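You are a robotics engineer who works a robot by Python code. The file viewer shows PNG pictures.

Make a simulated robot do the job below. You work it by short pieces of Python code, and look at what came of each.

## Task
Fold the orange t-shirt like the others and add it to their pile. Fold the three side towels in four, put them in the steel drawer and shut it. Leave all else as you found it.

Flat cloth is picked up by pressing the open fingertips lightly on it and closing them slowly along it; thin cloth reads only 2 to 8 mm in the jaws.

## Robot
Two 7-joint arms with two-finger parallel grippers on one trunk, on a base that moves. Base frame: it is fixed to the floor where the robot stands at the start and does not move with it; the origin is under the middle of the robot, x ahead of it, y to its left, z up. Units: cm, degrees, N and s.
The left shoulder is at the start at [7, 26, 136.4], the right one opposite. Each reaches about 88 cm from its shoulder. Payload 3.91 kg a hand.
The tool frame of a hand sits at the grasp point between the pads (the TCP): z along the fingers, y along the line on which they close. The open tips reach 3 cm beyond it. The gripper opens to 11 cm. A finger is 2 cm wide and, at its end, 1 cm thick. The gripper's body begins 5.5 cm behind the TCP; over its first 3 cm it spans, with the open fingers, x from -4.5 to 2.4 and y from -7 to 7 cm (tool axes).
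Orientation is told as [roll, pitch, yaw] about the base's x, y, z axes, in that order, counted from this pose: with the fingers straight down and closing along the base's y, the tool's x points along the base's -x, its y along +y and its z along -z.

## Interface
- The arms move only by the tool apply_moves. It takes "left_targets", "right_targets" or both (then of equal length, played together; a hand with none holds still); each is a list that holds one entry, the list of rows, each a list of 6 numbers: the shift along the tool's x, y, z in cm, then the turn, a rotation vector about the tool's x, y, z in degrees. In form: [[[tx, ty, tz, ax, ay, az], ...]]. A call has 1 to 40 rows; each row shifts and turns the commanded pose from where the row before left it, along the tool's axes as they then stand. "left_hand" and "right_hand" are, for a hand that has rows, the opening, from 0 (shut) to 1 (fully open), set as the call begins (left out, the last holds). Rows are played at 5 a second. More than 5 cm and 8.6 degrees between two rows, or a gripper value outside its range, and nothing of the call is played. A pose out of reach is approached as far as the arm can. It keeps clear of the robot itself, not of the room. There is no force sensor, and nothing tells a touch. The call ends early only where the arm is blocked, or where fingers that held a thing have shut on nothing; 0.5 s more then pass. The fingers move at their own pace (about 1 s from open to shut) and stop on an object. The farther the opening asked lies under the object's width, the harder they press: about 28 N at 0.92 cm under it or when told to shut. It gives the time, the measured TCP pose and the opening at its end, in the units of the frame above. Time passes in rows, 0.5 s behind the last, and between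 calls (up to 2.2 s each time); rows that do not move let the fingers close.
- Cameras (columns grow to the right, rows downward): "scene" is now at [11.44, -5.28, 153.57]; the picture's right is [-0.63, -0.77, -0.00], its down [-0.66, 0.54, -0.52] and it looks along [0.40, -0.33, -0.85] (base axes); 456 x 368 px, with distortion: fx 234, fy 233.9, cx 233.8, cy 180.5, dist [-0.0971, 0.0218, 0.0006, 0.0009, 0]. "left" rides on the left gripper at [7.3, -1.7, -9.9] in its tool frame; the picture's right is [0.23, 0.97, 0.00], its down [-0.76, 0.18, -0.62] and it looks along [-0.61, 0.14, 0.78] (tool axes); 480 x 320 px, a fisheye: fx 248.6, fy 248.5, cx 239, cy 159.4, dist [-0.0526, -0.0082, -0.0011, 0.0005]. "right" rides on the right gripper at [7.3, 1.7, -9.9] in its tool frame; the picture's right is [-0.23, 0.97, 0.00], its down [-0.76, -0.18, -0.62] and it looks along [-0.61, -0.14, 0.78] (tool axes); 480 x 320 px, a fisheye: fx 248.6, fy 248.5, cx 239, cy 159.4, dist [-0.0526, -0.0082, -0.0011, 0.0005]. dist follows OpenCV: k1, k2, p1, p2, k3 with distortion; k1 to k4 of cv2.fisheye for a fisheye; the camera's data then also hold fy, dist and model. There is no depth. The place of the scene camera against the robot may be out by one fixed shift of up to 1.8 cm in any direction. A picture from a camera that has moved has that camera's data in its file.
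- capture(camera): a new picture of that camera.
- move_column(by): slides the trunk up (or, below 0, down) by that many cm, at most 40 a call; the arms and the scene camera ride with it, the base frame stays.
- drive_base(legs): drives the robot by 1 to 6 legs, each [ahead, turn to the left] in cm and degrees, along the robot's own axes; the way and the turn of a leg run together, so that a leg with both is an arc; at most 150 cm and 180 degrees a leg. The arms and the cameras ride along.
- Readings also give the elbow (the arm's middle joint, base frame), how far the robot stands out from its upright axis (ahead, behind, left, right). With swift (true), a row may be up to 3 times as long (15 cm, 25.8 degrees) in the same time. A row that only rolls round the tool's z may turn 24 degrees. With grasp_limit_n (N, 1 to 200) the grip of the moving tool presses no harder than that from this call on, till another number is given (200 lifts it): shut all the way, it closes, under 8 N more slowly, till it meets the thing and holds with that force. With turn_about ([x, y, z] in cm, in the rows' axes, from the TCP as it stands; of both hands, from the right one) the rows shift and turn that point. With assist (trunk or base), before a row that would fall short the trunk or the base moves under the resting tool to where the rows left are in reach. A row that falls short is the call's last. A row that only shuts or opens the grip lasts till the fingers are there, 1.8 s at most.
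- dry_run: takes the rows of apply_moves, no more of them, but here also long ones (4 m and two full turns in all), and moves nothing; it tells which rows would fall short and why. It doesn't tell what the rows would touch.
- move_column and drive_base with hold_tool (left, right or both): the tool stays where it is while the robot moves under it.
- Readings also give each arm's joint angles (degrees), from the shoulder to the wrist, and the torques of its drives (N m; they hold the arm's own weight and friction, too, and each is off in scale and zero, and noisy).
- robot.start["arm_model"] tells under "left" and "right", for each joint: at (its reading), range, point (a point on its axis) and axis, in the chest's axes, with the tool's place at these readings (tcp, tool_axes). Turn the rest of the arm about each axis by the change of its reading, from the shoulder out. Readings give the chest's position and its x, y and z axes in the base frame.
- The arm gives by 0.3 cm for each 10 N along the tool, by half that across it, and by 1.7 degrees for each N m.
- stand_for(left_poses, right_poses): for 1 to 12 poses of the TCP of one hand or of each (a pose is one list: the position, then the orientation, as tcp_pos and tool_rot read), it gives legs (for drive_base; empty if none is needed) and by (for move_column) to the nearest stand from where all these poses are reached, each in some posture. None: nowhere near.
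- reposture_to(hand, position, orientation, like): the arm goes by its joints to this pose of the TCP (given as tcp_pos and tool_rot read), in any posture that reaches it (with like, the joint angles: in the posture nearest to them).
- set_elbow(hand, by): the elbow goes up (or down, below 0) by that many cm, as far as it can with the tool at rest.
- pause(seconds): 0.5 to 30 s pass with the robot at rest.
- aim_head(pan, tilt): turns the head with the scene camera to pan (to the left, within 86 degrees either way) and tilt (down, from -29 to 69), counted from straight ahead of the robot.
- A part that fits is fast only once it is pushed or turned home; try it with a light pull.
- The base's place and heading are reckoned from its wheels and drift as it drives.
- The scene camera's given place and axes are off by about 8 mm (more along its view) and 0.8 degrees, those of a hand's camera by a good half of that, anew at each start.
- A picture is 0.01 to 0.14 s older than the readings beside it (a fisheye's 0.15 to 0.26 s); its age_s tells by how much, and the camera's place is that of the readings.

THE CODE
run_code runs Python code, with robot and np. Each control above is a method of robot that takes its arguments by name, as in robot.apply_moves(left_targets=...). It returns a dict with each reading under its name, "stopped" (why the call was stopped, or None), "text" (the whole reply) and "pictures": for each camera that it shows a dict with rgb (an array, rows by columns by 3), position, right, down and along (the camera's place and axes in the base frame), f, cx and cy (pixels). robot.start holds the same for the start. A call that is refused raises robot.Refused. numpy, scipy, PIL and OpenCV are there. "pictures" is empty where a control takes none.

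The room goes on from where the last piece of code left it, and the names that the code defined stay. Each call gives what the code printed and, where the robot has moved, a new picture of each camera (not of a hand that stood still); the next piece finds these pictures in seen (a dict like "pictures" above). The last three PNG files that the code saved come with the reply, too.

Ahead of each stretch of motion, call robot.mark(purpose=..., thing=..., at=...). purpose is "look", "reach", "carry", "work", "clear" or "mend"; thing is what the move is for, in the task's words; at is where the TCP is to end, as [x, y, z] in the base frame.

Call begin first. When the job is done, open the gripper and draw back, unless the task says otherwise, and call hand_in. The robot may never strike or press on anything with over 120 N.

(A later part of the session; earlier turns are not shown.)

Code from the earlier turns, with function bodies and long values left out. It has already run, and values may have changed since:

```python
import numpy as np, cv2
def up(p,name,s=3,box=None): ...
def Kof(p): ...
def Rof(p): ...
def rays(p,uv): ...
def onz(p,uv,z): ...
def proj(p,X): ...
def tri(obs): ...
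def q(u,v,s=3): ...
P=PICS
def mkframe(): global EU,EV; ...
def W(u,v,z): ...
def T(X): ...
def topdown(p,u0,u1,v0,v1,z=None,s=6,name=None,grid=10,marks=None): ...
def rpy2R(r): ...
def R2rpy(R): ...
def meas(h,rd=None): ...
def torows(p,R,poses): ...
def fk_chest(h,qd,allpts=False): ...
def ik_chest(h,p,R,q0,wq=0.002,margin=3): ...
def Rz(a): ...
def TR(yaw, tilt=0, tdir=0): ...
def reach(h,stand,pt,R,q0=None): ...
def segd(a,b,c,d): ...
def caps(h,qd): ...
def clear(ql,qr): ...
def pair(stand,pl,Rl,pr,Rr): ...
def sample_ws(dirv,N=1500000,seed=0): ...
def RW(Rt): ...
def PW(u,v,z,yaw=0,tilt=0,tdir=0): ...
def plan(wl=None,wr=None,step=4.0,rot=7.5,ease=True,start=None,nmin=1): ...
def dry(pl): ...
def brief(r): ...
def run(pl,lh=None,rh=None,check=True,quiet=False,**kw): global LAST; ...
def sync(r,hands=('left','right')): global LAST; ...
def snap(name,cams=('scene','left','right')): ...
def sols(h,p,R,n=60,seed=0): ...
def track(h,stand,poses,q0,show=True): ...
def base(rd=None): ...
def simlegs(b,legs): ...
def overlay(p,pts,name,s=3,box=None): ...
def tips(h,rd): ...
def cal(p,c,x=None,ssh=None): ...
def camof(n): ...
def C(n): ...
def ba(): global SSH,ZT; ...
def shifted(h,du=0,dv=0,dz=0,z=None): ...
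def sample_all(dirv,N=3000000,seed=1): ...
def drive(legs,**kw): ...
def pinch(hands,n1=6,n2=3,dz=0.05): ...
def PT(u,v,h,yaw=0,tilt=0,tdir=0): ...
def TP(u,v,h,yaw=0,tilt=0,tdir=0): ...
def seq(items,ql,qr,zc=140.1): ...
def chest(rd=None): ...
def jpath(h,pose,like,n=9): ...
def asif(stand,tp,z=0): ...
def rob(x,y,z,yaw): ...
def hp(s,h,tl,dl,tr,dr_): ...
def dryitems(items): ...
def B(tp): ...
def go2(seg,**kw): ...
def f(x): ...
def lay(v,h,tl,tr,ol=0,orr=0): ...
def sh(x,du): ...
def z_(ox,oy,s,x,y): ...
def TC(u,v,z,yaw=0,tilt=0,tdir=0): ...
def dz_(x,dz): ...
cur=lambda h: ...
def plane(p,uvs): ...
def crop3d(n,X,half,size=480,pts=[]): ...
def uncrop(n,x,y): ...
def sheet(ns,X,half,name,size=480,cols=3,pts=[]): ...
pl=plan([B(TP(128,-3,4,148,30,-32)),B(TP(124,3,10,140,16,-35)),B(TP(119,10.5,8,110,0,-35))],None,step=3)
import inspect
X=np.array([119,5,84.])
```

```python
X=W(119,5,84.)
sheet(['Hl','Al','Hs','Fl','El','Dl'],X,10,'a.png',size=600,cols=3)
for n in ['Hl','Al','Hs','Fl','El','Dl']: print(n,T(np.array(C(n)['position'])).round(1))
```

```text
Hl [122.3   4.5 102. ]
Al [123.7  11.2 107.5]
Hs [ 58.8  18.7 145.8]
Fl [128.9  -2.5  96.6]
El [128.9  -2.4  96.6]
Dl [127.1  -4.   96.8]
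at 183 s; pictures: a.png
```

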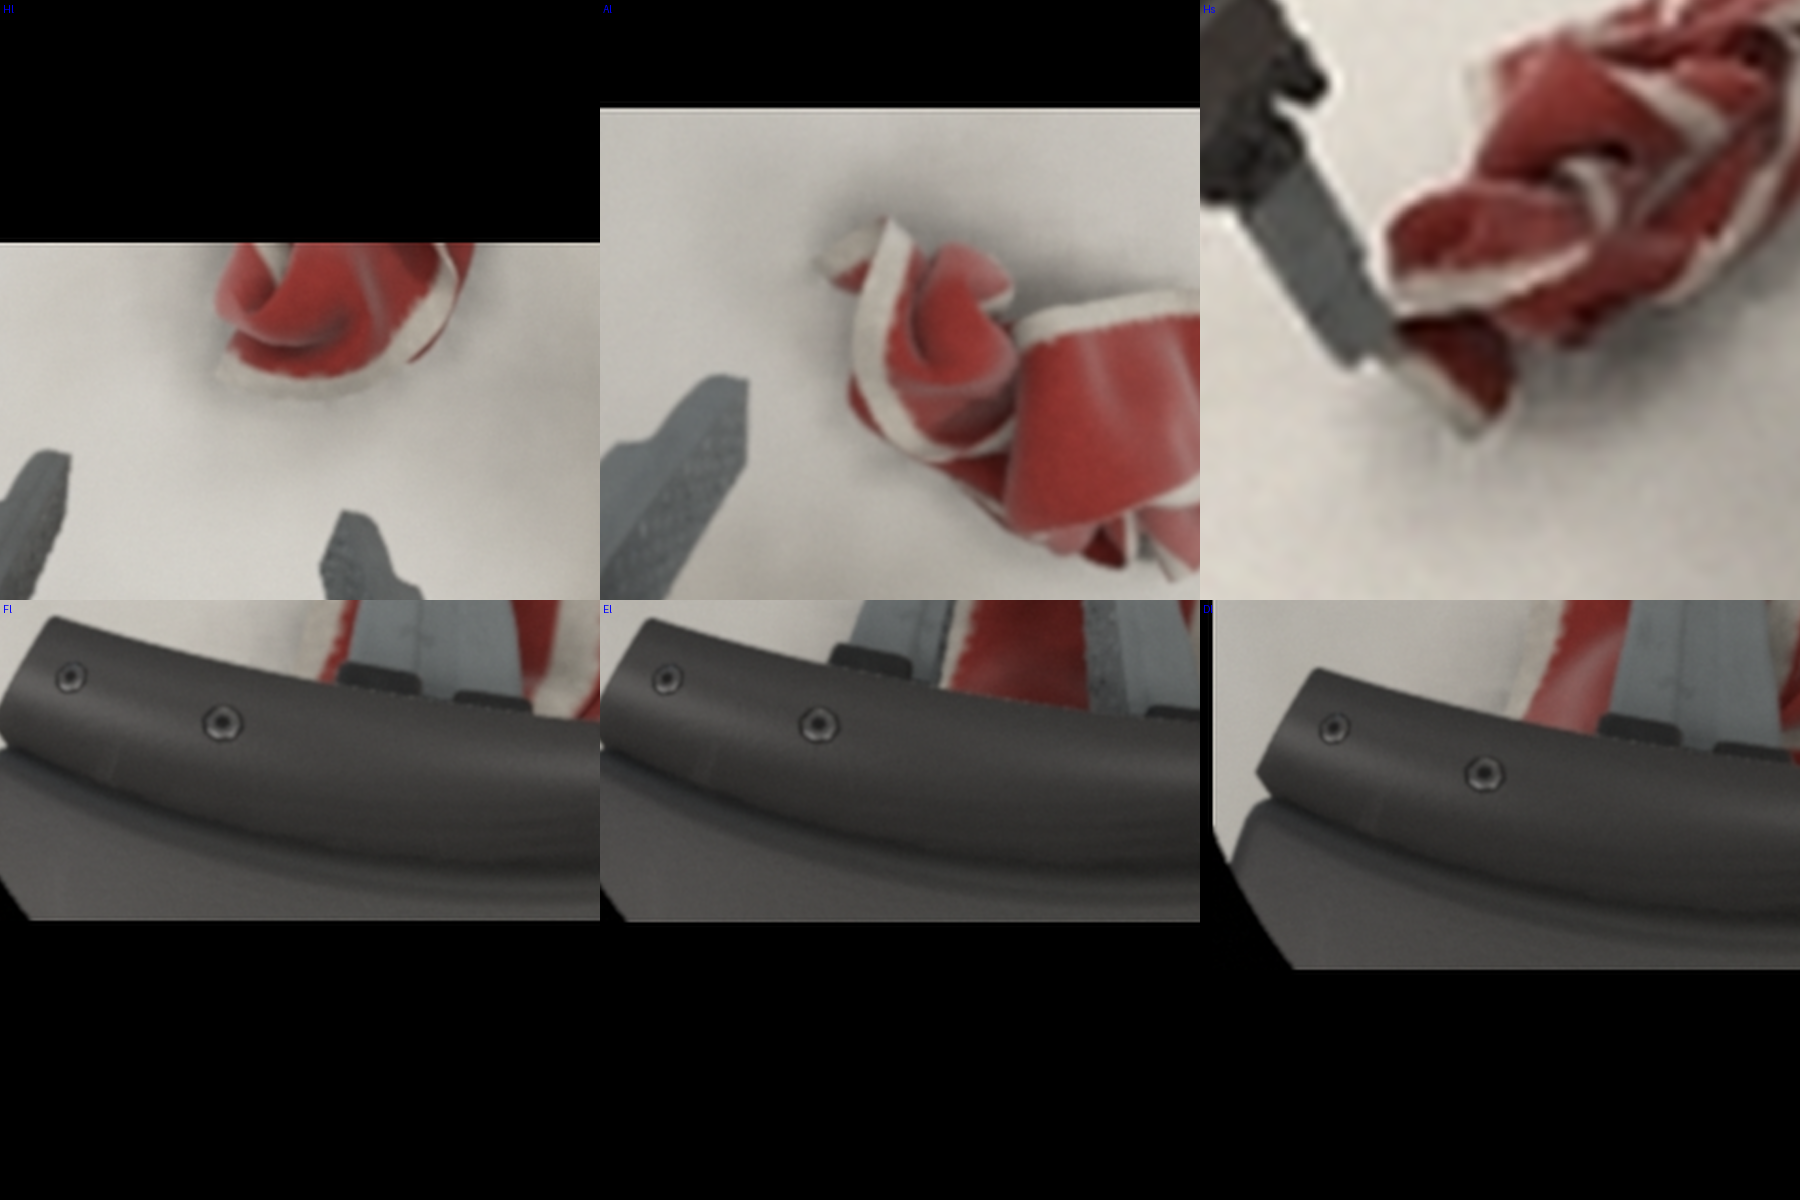

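```python
def show(n,pts,zs=(82.2,84,86)):
    for (x,y) in pts:
        uv=uncrop(n,x,y)
        print(n,(x,y),[T(np.array(onz(C(n),uv,z)).ravel()).round(1)[:2].tolist() for z in zs])
show('Hl',[(220,375),(237,340),(310,395),(405,362),(455,280),(440,245)])
show('Al',[(890,217),(818,263),(845,285),(855,350),(935,460),(1010,430)])
show('Hs',[(1400,360),(1470,438),(1518,390),(1395,310),(1500,300),(1585,255),(1390,230)])
```

```text
Hl (220, 375) [[119.4, 9.1], [119.7, 8.7], [119.9, 8.2]]
Hl (237, 340) [[119.6, 7.6], [119.9, 7.3], [120.1, 7.0]]
Hl (310, 395) [[116.2, 7.9], [116.7, 7.6], [117.3, 7.2]]
Hl (405, 362) [[114.1, 4.5], [114.8, 4.5], [115.6, 4.5]]
Hl (455, 280) [[114.6, 0.5], [115.3, 0.9], [116.1, 1.3]]
Hl (440, 245) [[116.0, -0.2], [116.5, 0.2], [117.2, 0.7]]
Al (890, 217) [[142.2, -6.4], [140.9, -5.1], [139.4, -3.7]]
Al (818, 263) [[137.2, -6.5], [136.3, -5.2], [135.2, -3.8]]
Al (845, 285) [[138.3, -8.3], [137.2, -6.9], [136.1, -5.3]]
Al (855, 350) [[137.7, -11.9], [136.7, -10.2], [135.6, -8.4]]
Al (935, 460) [[141.6, -22.7], [140.3, -20.3], [138.9, -17.6]]
Al (1010, 430) [[148.9, -25.1], [147.1, -22.6], [145.1, -19.7]]
Hs (1400, 360) [[93.0, -17.0], [92.0, -16.0], [90.9, -14.8]]
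Hs (1470, 438) [[89.4, -16.2], [88.6, -15.2], [87.6, -14.1]]
Hs (1518, 390) [[89.6, -18.5], [88.7, -17.5], [87.7, -16.3]]
Hs (1395, 310) [[94.4, -18.3], [93.4, -17.3], [92.3, -16.1]]
Hs (1500, 300) [[92.3, -20.8], [91.3, -19.7], [90.3, -18.4]]
Hs (1585, 255) [[91.5, -23.9], [90.6, -22.7], [89.6, -21.4]]
Hs (1390, 230) [[96.8, -20.6], [95.7, -19.5], [94.5, -18.2]]
at 183 s; pictures: none, as the robot has not moved
```

```python
show('Al',[(x-600,y) for x,y in [(890,217),(818,263),(845,285),(855,350),(935,460),(1010,430)]])
show('Hs',[(x-1200,y) for x,y in [(1400,360),(1470,438),(1518,390),(1395,310),(1500,300),(1585,255),(1390,230)]])
```

```text
Al (290, 217) [[120.3, 7.2], [120.6, 7.5], [120.8, 7.8]]
Al (218, 263) [[117.4, 7.6], [117.9, 7.8], [118.4, 8.1]]
Al (245, 285) [[117.6, 6.3], [118.0, 6.6], [118.5, 7.0]]
Al (255, 350) [[116.2, 4.1], [116.7, 4.6], [117.3, 5.2]]
Al (335, 460) [[115.4, -1.5], [116.0, -0.6], [116.6, 0.4]]
Al (410, 430) [[118.4, -2.5], [118.8, -1.5], [119.2, -0.4]]
Hs (200, 360) [[121.1, 8.2], [119.4, 8.5], [117.4, 8.8]]
Hs (270, 438) [[116.8, 8.4], [115.2, 8.7], [113.4, 9.0]]
Hs (318, 390) [[117.2, 6.3], [115.6, 6.6], [113.8, 7.0]]
Hs (195, 310) [[123.0, 7.2], [121.2, 7.5], [119.2, 7.8]]
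Hs (300, 300) [[120.7, 4.6], [119.0, 5.0], [117.0, 5.4]]
Hs (385, 255) [[120.2, 1.7], [118.5, 2.1], [116.5, 2.7]]
Hs (190, 230) [[126.1, 5.4], [124.2, 5.8], [122.1, 6.2]]
at 183 s; pictures: none, as the robot has not moved
```

```python
topdown(C('Hl'),111,127,-2,14,z=85.2,s=50,name='a.png',grid=2)
topdown(C('Al'),111,127,-2,14,z=85.2,s=50,name='b.png',grid=2)
for yaw,tilt in [(90,55),(90,60),(100,55)]:
    tp=TP(118.8,6.5,1.1,yaw,tilt,180+yaw)
    print(tp[0].round(1),tp[1].round(2).tolist())
    pre=(tp[0]-tp[1][:,2]*5,tp[1])
    pl=plan([pre,tp],None)
    print(dry(pl))
```

```text
[118.8   9.   84.8] [[-0.0, -1.0, -0.0], [-0.57, 0.0, -0.82], [0.82, -0.0, -0.57]]
every row is in reach
[118.8   9.1  84.6] [[-0.0, -1.0, -0.0], [-0.5, 0.0, -0.87], [0.87, -0.0, -0.5]]
every row is in reach
[118.4   8.9  84.8] [[0.1, -0.98, 0.14], [-0.56, -0.17, -0.81], [0.82, 0.0, -0.57]]
every row is in reach
at 183 s; pictures: scene, a.png, b.png
```

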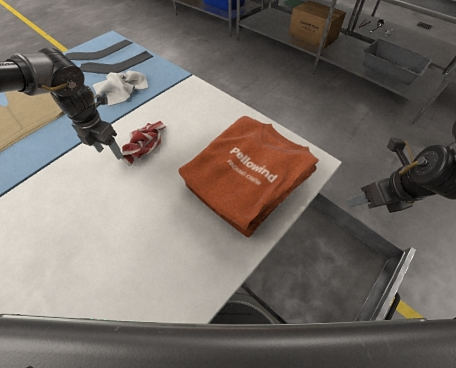

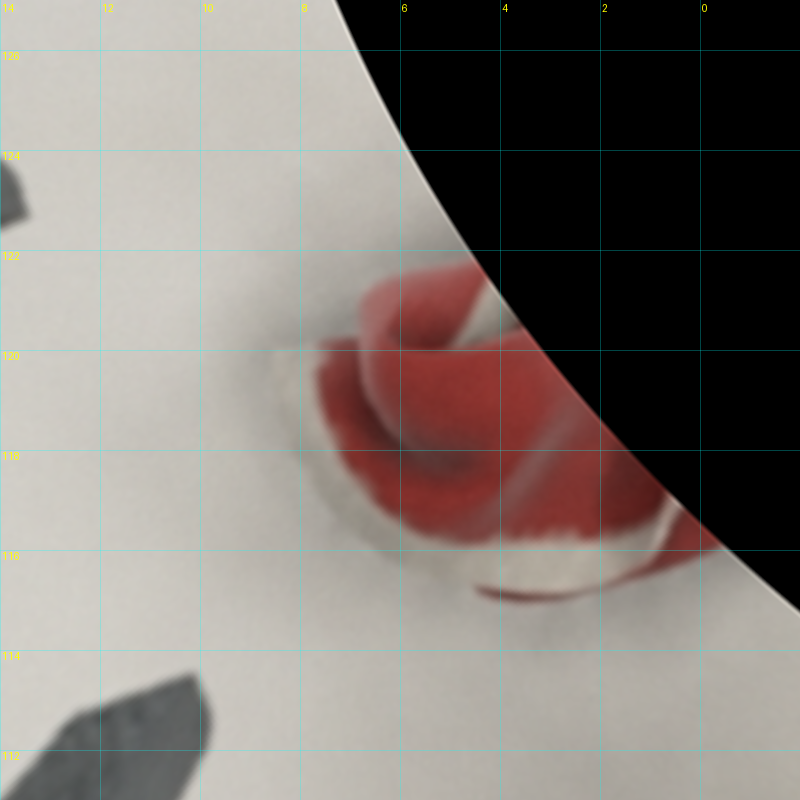

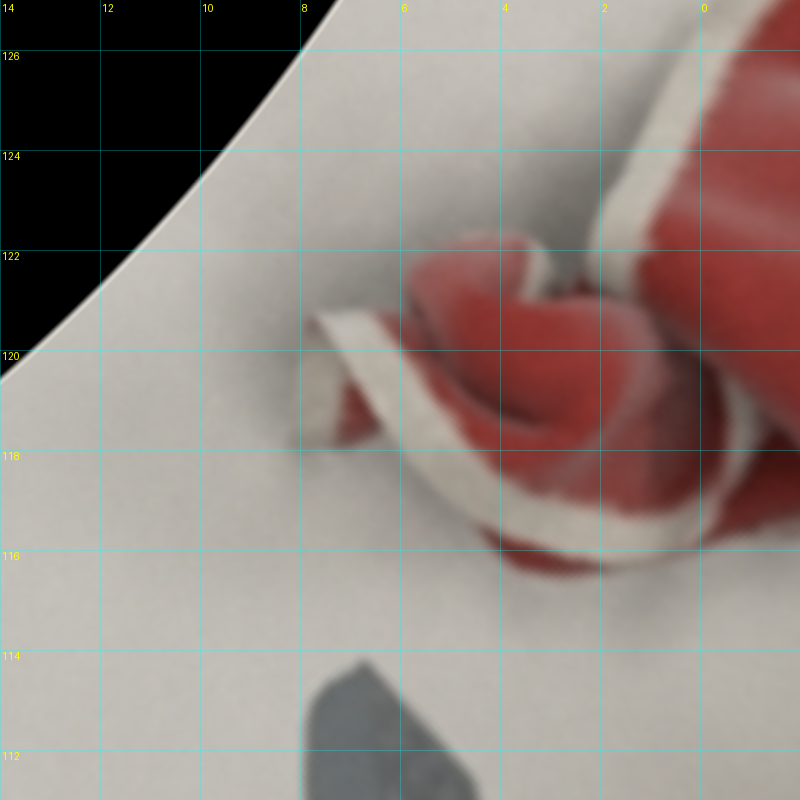

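```python
tp=TP(118.8,6.6,1.1,92,55,272)
pre=(tp[0]-tp[1][:,2]*4.5,tp[1])
robot.mark(purpose='reach',thing='red side towel',at=[float(x) for x in W(*tp[0])])
r=run(plan([pre],None),lh=6.0)
snap('I',['scene','left'])
up(P['Il'],'a.png',3)
topdown(C('Il'),111,127,-2,14,z=85.2,s=50,name='b.png',grid=2)
topdown(C('Il'),111,127,-2,14,z=82.2,s=50,name='c.png',grid=2)
print(T(np.array(C('Il')['position'])).round(1))
```

```text
t 186.4 stop None | base [57.18, 9.68, -69.0] chest 129.6
 left uvz [106.4   54.15  87.4 ] err [ 0.07  0.13 -0.  ] 0.5deg w 5.95 elb [102.  67. 125.] q [  23   88 -133   95   72   12 -108]
 right uvz [ 51.89 -21.93  98.96] err [-0.11  0.07 -0.04] 0.2deg w 4.96 elb [ 23. -28. 122.] q [ 64  64 -69 139 -83 -22 -38]
[106.   57.8  98.2]
at 186 s; pictures: scene, left, a.png, b.png, c.png
```

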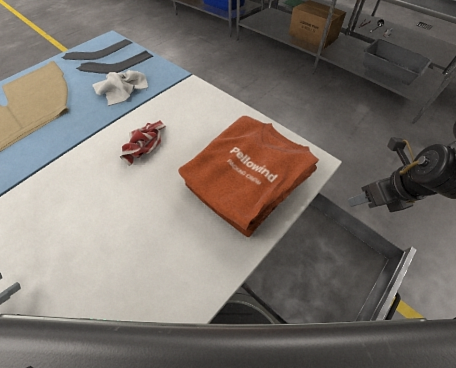

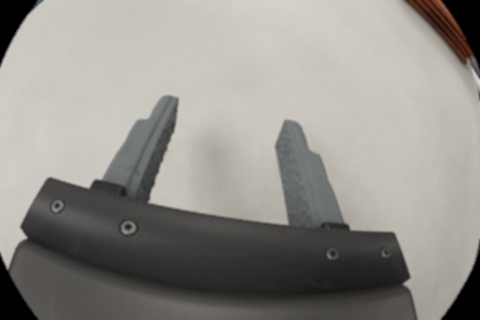

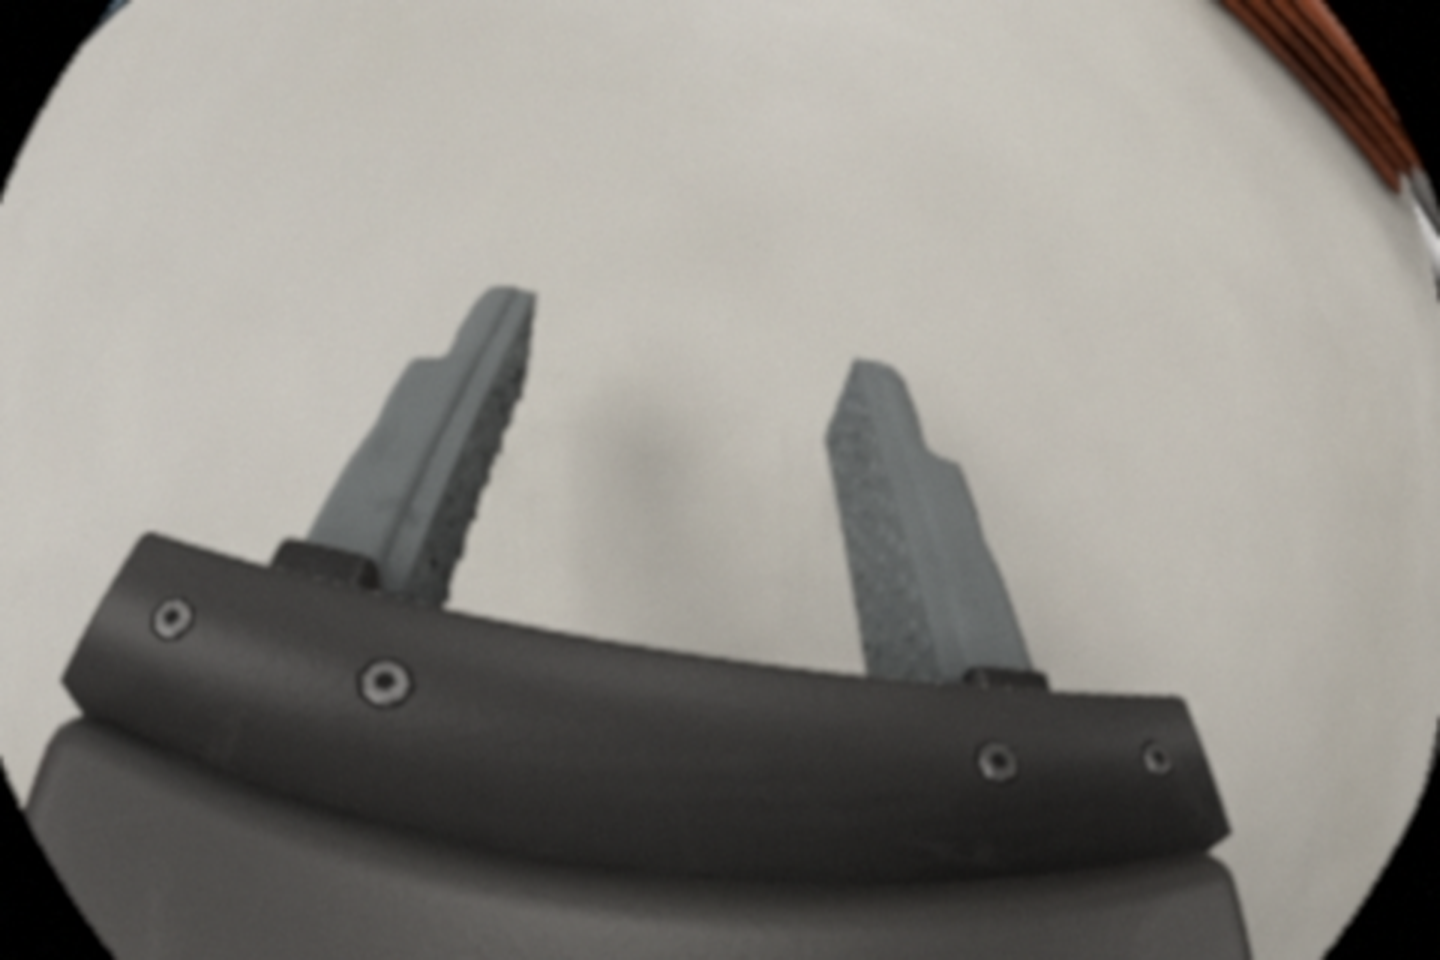

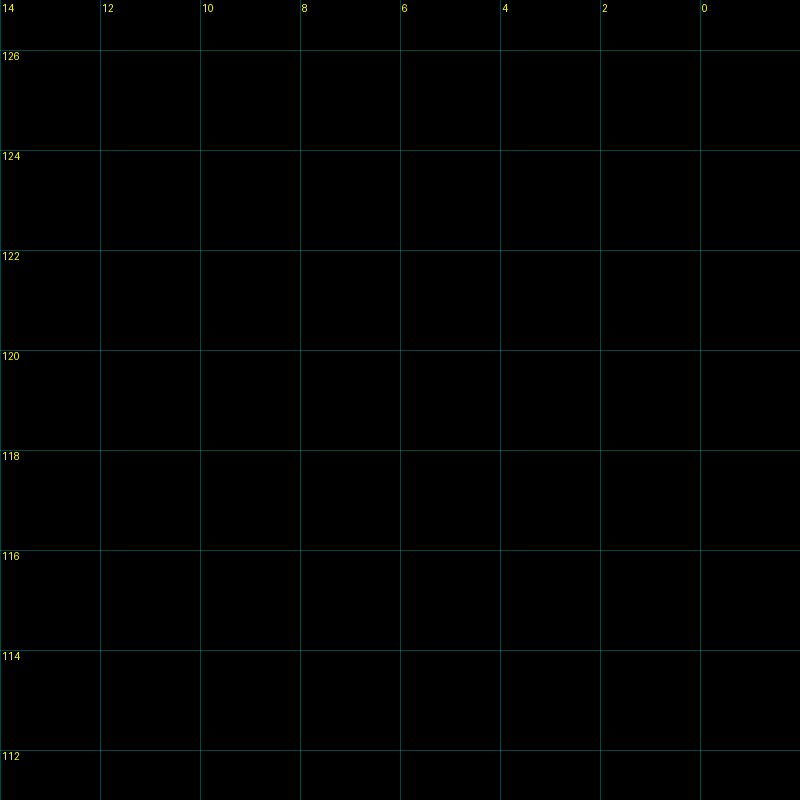

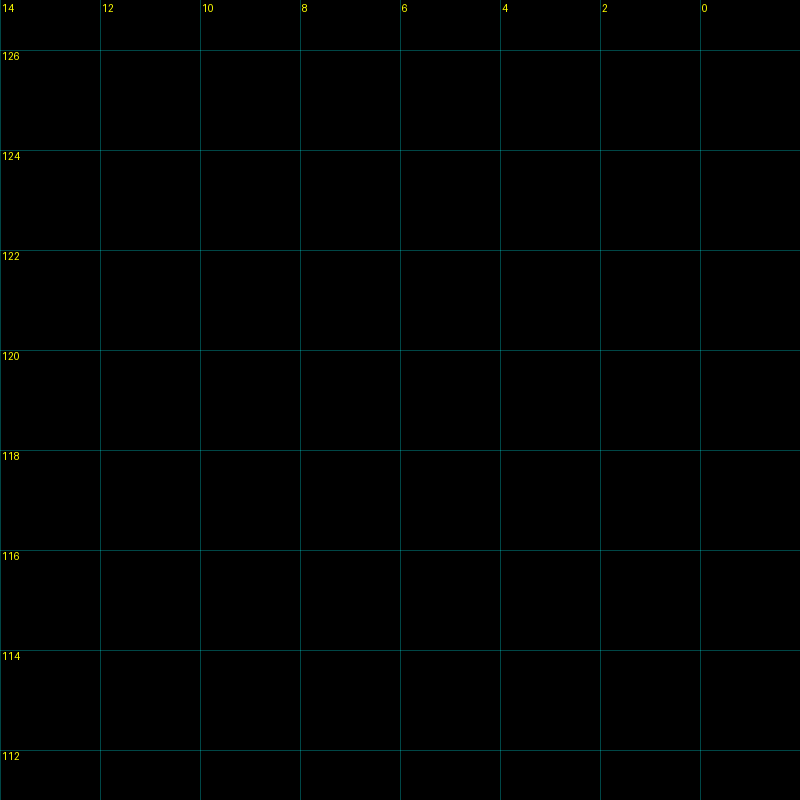

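```python
def planT(wl=None,wr=None,**kw):
    return plan([B(x) for x in wl] if wl else None,[B(x) for x in wr] if wr else None,**kw)
def mark(purpose,thing,tp):
    robot.mark(purpose=purpose,thing=thing,at=[round(float(x),1) for x in W(*tp[0])])
def back(tp,d): return (tp[0]-tp[1][:,2]*d,tp[1])
print(B(pre)[0],W(*pre[0]))
pl=planT([pre],None,step=4.8)
print(dry(pl))
mark('mend','red side towel',pre)
r=run(pl,lh=6.0)
snap('I',['scene','left'])
up(P['Il'],'a.png',3)
topdown(C('Il'),111,127,-2,14,z=85.2,s=50,name='b.png',grid=2)
topdown(C('Il'),111,127,-2,14,z=82.2,s=50,name='c.png',grid=2)
print(T(np.array(C('Il')['position'])).round(1))
```

```text
[115.38 -30.2   87.4 ] [115.38 -30.2   87.4 ]
every row is in reach
t 189.2 stop None | base [57.18, 9.68, -69.0] chest 129.5
 left uvz [118.63  12.79  87.26] err [ 0.04  0.05 -0.14] 0.2deg w 5.95 elb [109.  51. 118.] q [  54   63  -94   84   -2   11 -113]
 right uvz [ 51.9  -21.92  98.97] err [-0.1   0.08 -0.03] 0.2deg w 4.96 elb [ 23. -28. 122.] q [ 64  64 -69 139 -83 -22 -38]
[119.5  16.5  98. ]
at 189 s; pictures: scene, left, a.png, b.png, c.png
```

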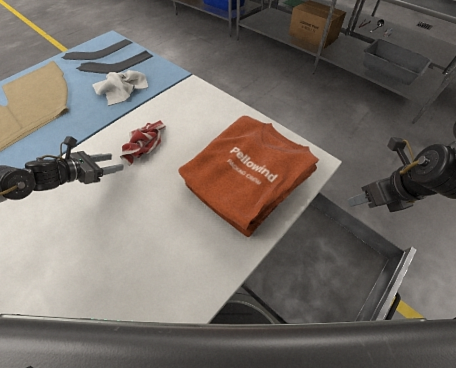

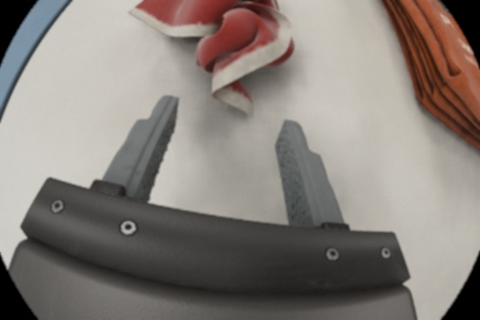

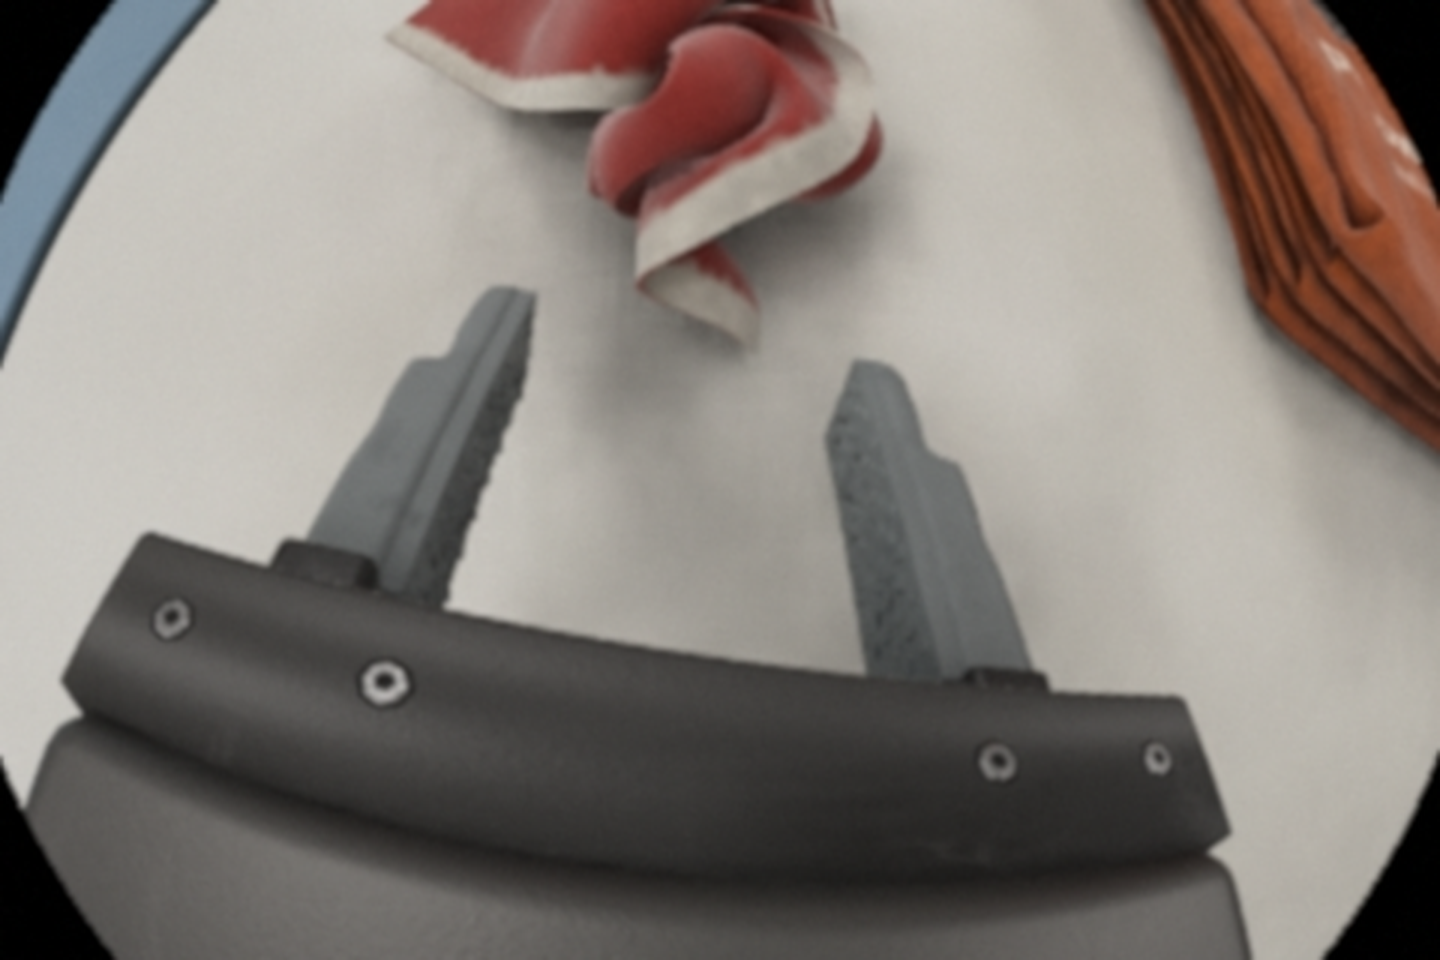

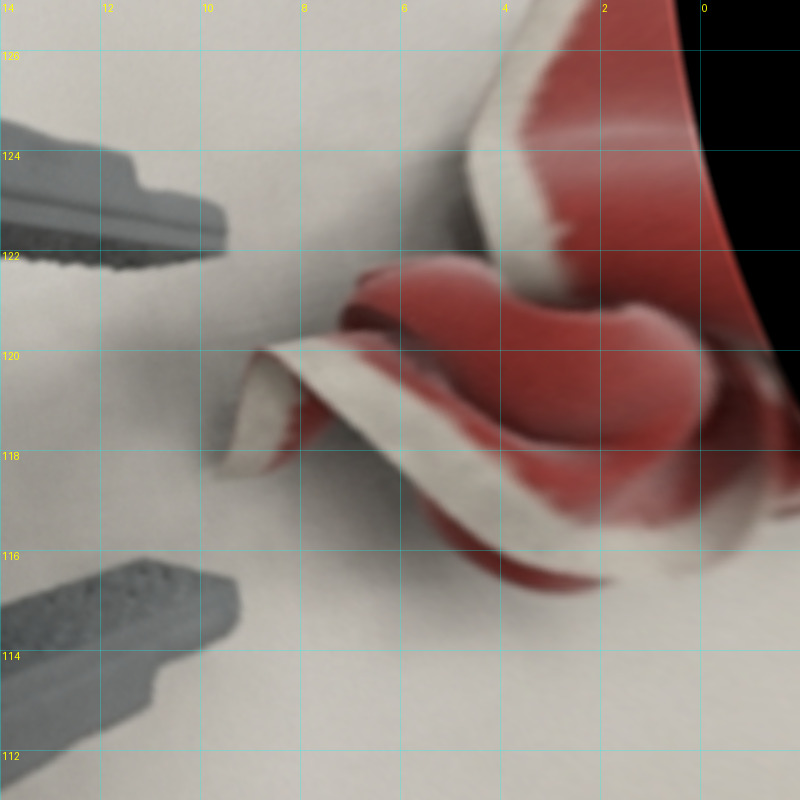

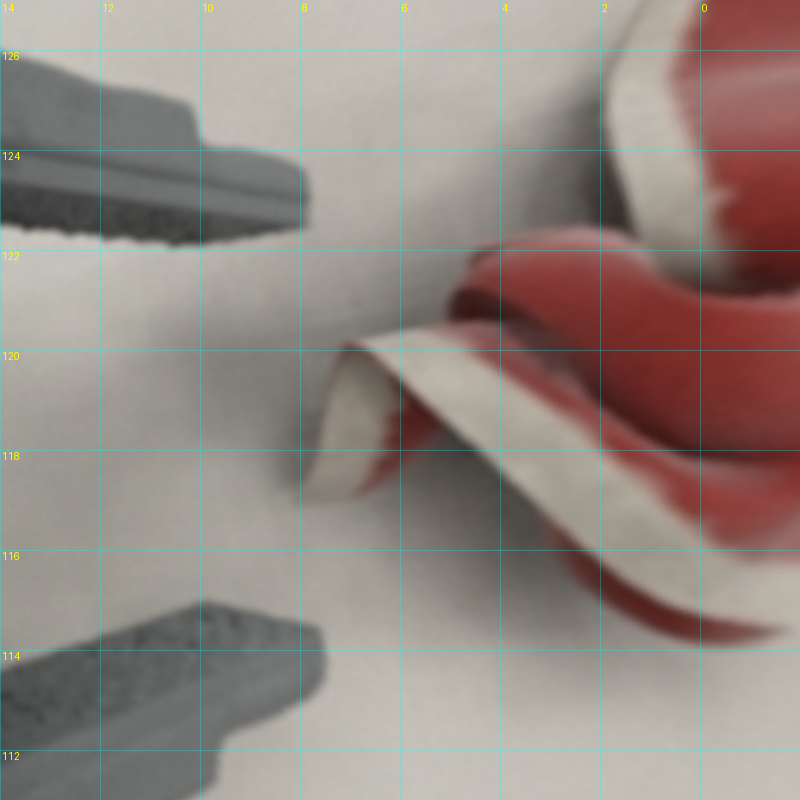

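```python
print(meas('left')[0].round(2), cur('left')[0].round(2))
tp=TP(119.1,6.9,1.2,92,55,272)
mark('reach','red side towel',tp)
r=run(planT([tp],None,step=2.5),lh=6.0)
snap('J',['left'])
r=pinch(['left'])
snap('K',['scene','left'])
up(P['Jl'],'a.png',3);up(P['Kl'],'b.png',3)
```

```text
[115.44 -30.17  87.26] [118.59  12.74  87.4 ]
t 190.1 stop None | base [57.18, 9.68, -69.0] chest 129.5
 left uvz [119.04   9.42  84.8 ] err [ 0.03  0.06 -0.12] 0.2deg w 5.95 elb [109.  47. 115.] q [  53   56  -94   76   -1   12 -113]
 right uvz [ 51.9  -21.97  98.94] err [-0.1   0.03 -0.06] 0.2deg w 4.96 elb [ 23. -28. 122.] q [ 64  64 -69 139 -83 -22 -38]
t 195.0 stop None | base [57.18, 9.68, -69.0] chest 129.5
 left uvz [119.03   9.42  84.82] err [ 0.02  0.07 -0.1 ] 0.2deg w 0.20 elb [109.  47. 115.] q [  53   56  -94   76   -2   12 -113]
 right uvz [ 51.89 -21.94  98.95] err [-0.11  0.06 -0.05] 0.2deg w 4.96 elb [ 23. -28. 122.] q [ 64  64 -69 139 -83 -22 -38]
t 195.7 stop None | base [57.18, 9.68, -69.0] chest 129.5
 left uvz [119.02   9.42  84.81] err [ 0.01  0.06 -0.16] 0.2deg w 0.20 elb [109.  47. 115.] q [  53   56  -94   76   -2   12 -113]
 right uvz [ 51.89 -21.94  98.95] err [-0.11  0.06 -0.05] 0.2deg w 4.96 elb [ 23. -28. 122.] q [ 64  64 -69 139 -83 -22 -38]
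at 196 s; pictures: scene, left, a.png, b.png
```

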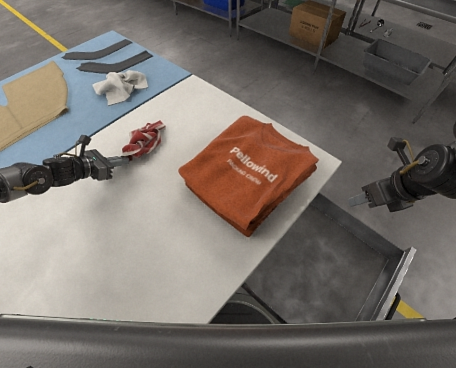

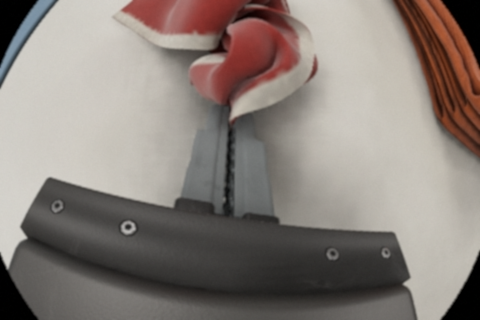

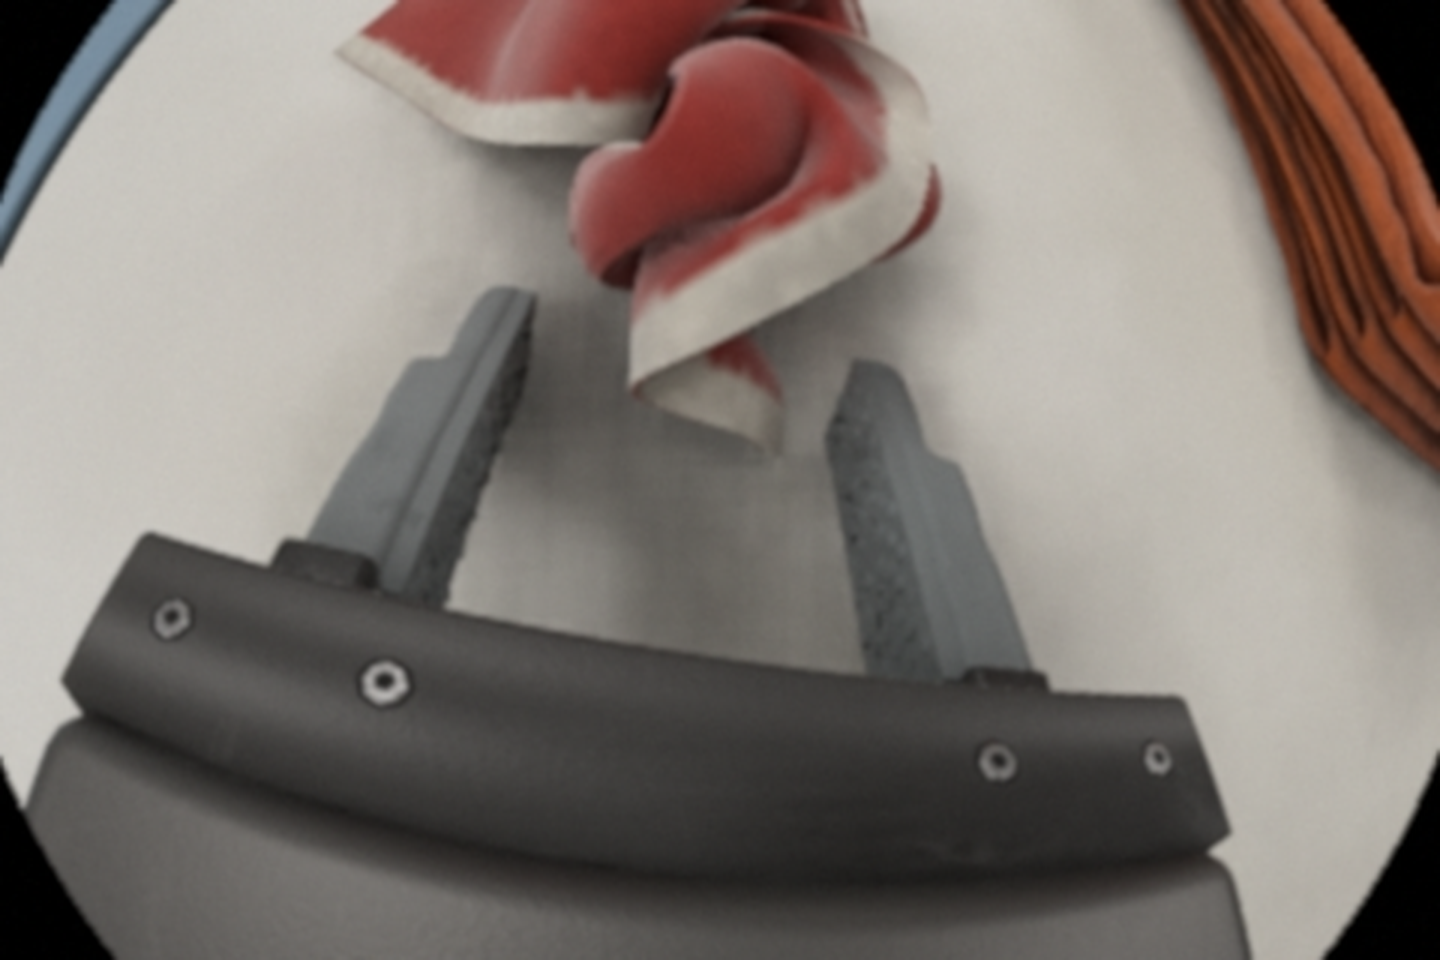

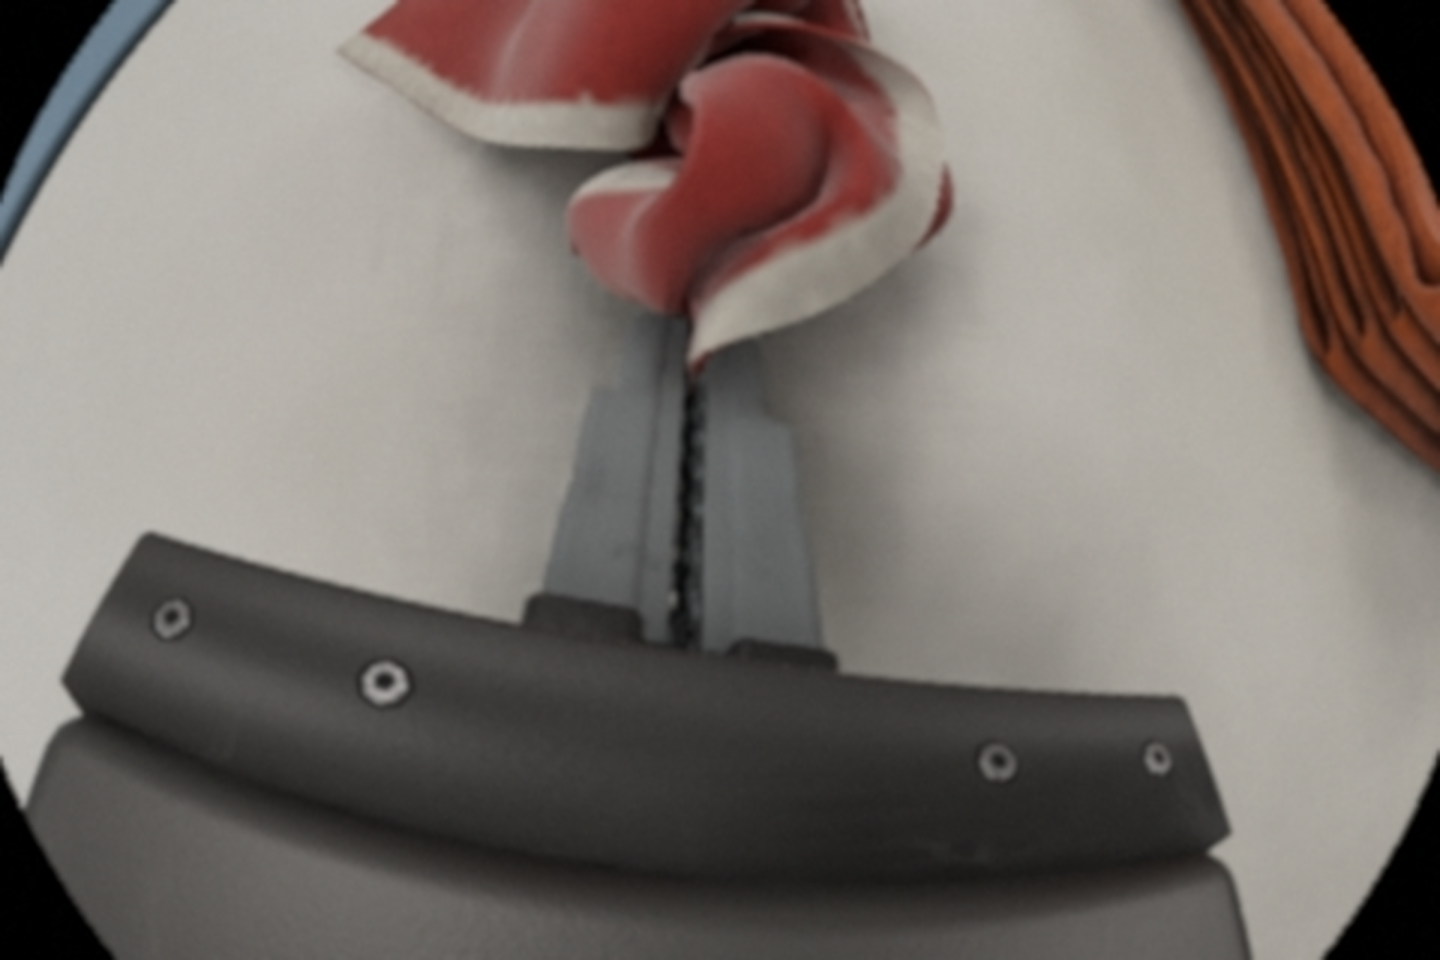

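```python
def RF(x,y,b=None):
    b=base() if b is None else b
    a=np.radians(b[2]); return (b[0]+x*np.cos(a)-y*np.sin(a), b[1]+x*np.sin(a)+y*np.cos(a))
b0=base()
for x,y,z in [(52,24,127),(50,20,127),(50,24,132)]:
    u,v=RF(x,y)
    w=[TC(117,9,100,88,35,268),TC(u,v,z,90+b0[2],0,0)]
    print((x,y),round(u,1),round(v,1),dry(planT(w,None)))
print(simlegs(b0,[[-26,0],[8,48.2]]))
print({k:(v['range'] if isinstance(v,dict) else None) for k,v in enumerate(robot.start['arm_model']['left']['joints'])} if 'joints' in robot.start['arm_model']['left'] else robot.start['arm_model']['left'].keys())
```

```text
(52, 24) 102.6 6.6 every row is in reach
(50, 20) 98.3 5.4 every row is in reach
(50, 24) 101.2 8.1 every row is in reach
[[ 49.15  30.32 -48.2 ]
 [ 48.28  31.29 -48.2 ]
 [ 47.42  32.26 -48.2 ]
 [ 46.55  33.23 -48.2 ]
 [ 45.68  34.2  -48.2 ]
 [ 44.82  35.17 -48.2 ]
 [ 43.95  36.14 -48.2 ]
 [ 43.08  37.11 -48.2 ]
 [ 42.22  38.08 -48.2 ]
 [ 41.35  39.05 -48.2 ]
 [ 40.48  40.01 -48.2 ]
 [ 39.62  40.98 -48.2 ]
 [ 38.75  41.95 -48.2 ]
 [ 37.89  42.92 -48.2 ]
 [ 37.02  43.89 -48.2 ]
 [ 36.15  44.86 -48.2 ]
 [ 35.29  45.83 -48.2 ]
 [ 34.42  46.8  -48.2 ]
 [ 33.55  47.77 -48.2 ]
 [ 32.69  48.74 -48.2 ]
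 [ 32.96  48.44 -45.79]
 [ 33.24  48.16 -43.38]
 [ 33.54  47.89 -40.97]
 [ 33.85  47.64 -38.56]
 [ 34.17  47.4  -36.15]
 [ 34.49  47.17 -33.74]
 [ 34.83  46.95 -31.33]
 [ 35.18  46.75 -28.92]
 [ 35.53  46.57 -26.51]
 [ 35.89  46.39 -24.1 ]
 [ 36.26  46.24 -21.69]
 [ 36.64  46.1  -19.28]
 [ 37.02  45.97 -16.87]
 [ 37.4   45.87 -14.46]
 [ 37.79  45.77 -12.05]
 [ 38.18  45.7   -9.64]
 [ 38.58  45.64  -7.23]
 [ 38.98  45.6   -4.82]
 [ 39.38  45.57  -2.41]
 [ 39.78  45.57  -0.  ]]
dict_keys(['at', 'range', 'point', 'axis', 'slides', 'tcp', 'tool_axes'])
at 196 s; pictures: scene
```

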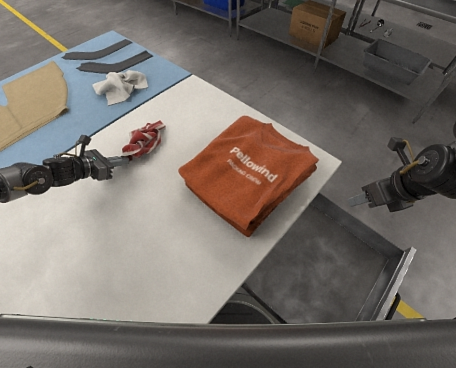

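```python
u,v=RF(52,27)
w=[TC(118,8.5,98,88,38,268),TC(u,v,128,90+b0[2],0,0)]
mark('carry','red side towel',w[-1])
r=run(planT(w,None,step=3.5))
if r['stopped'] is None:
    r=robot.move_column(by=13); sync(r); print(r['text'][:300])
    print(cur('left')[0],cur('right')[0])
snap('L')
up(P['Ls'],'a.png',3);up(P['Ll'],'b.png',2)
```

```text
t 199.2 stop None | base [57.18, 9.68, -69.0] chest 129.6
 left uvz [104.85   8.55 127.92] err [ 0.04 -0.04 -0.08] 0.1deg w 0.20 elb [101.  34. 155.] q [ 141   26 -129   96  -73   42 -119]
 right uvz [ 51.85 -21.96  98.95] err [-0.15  0.04 -0.05] 0.2deg w 4.96 elb [ 23. -28. 122.] q [ 64  64 -69 139 -83 -22 -38]
t 201.4 stop None | base [57.18, 9.68, -69.0] chest 142.6
 left uvz [104.92   8.52 140.8 ] err [0. 0. 0.] 0.0deg w 0.20 elb [101.  33. 168.] q [ 141   26 -129   96  -73   43 -119]
 right uvz [ 51.88 -21.97 111.91] err [0. 0. 0.] 0.0deg w 4.96 elb [ 23. -28. 135.] q [ 64  64 -69 139 -83 -22 -38]
time: 201.4
left_tcp_pos: [101.11, -29.29, 140.8]
left_tool_rot: [0.1, 0.1, 21.0]
left_width: 0.2
left_joint angles: [140.7, 26.2, -129.2, 96.5, -73.1, 42.6, -119.2]
left_joint torques: [20.2, -2.9, 6.04, -4.68, -0.2, 0.12, -0.08]
left_elbow: [106.1, -4.5, 168.4]
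right_tcp_pos: [40.7, -38.96, 111.91
[104.92   8.52 140.8 ] [ 51.88 -21.97 111.91]
at 201 s; pictures: scene, right, left, a.png, b.png
```

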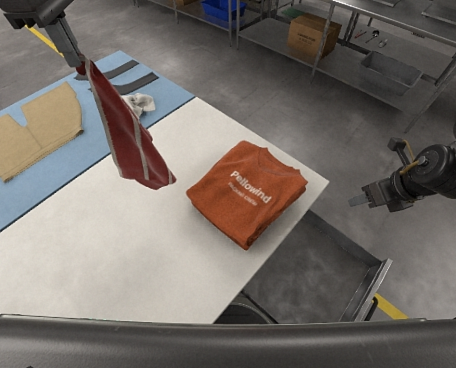

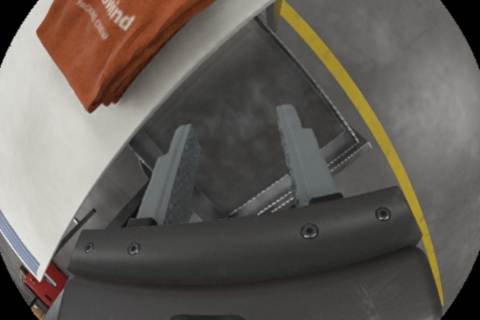

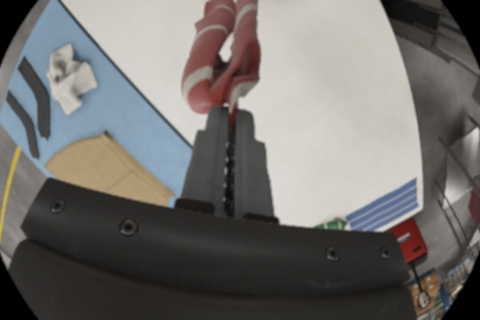

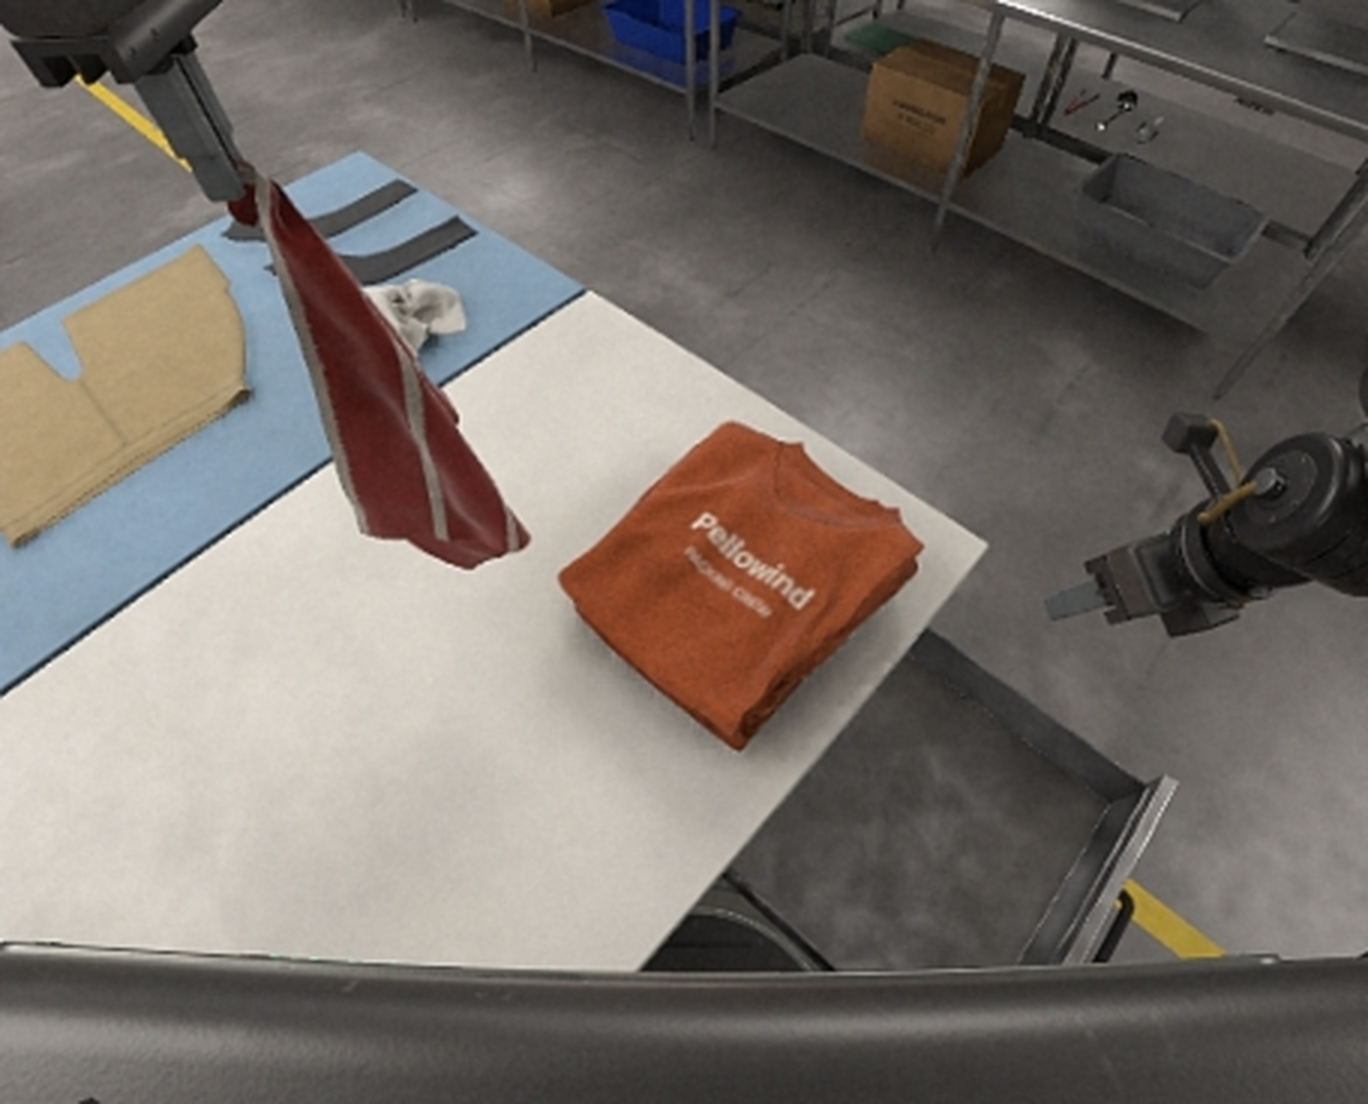

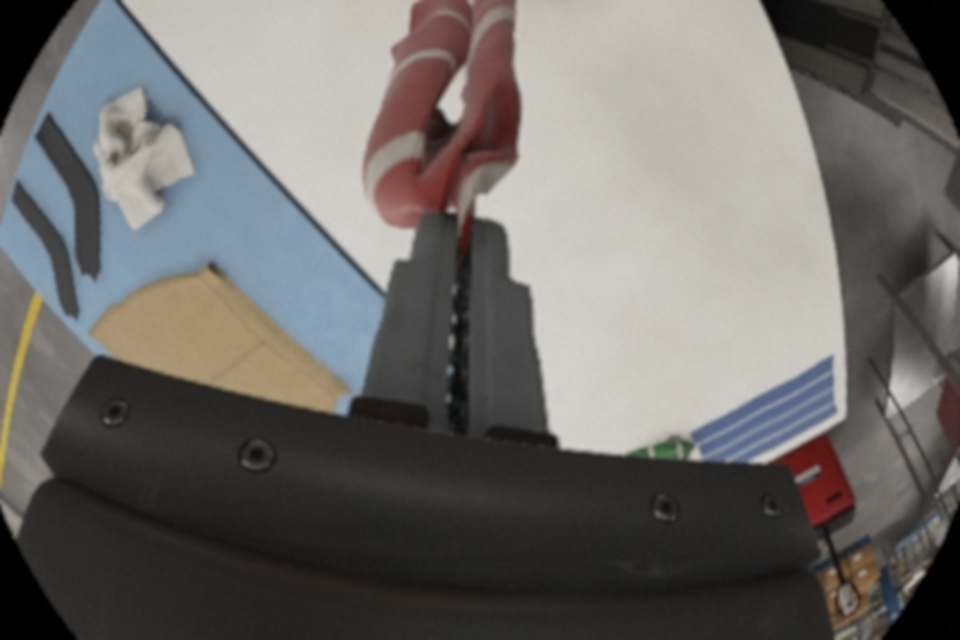

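```python
S1=(39.8,45.6,0)
u,v=RF(52,27,S1)
robot.mark(purpose='carry',thing='red side towel',at=[float(x) for x in W(u,v,140.8)])
r=drive([[-26,0],[8,48.2]])
print(base(),cur('left')[0],cur('right')[0])
snap('M')
up(P['Ms'],'a.png',3)
```

```text
t 206.1 stop None | base [53.38, 28.46, -20.1] chest 142.6
 left uvz [ 91.38  73.05 140.86] err [0. 0. 0.] 0.0deg w 0.20 elb [ 70.  86. 168.] q [ 141   26 -129   96  -73   43 -119]
 right uvz [ 79.34  13.07 111.95] err [0. 0. 0.] 0.0deg w 4.96 elb [ 65. -13. 135.] q [ 64  64 -68 139 -83 -21 -38]
base [39.79 45.56  0.7 ]
[39.79 45.56  0.7 ] [ 91.38  73.05 140.86] [ 79.34  13.07 111.95]
at 206 s; pictures: scene, right, left, a.png
```

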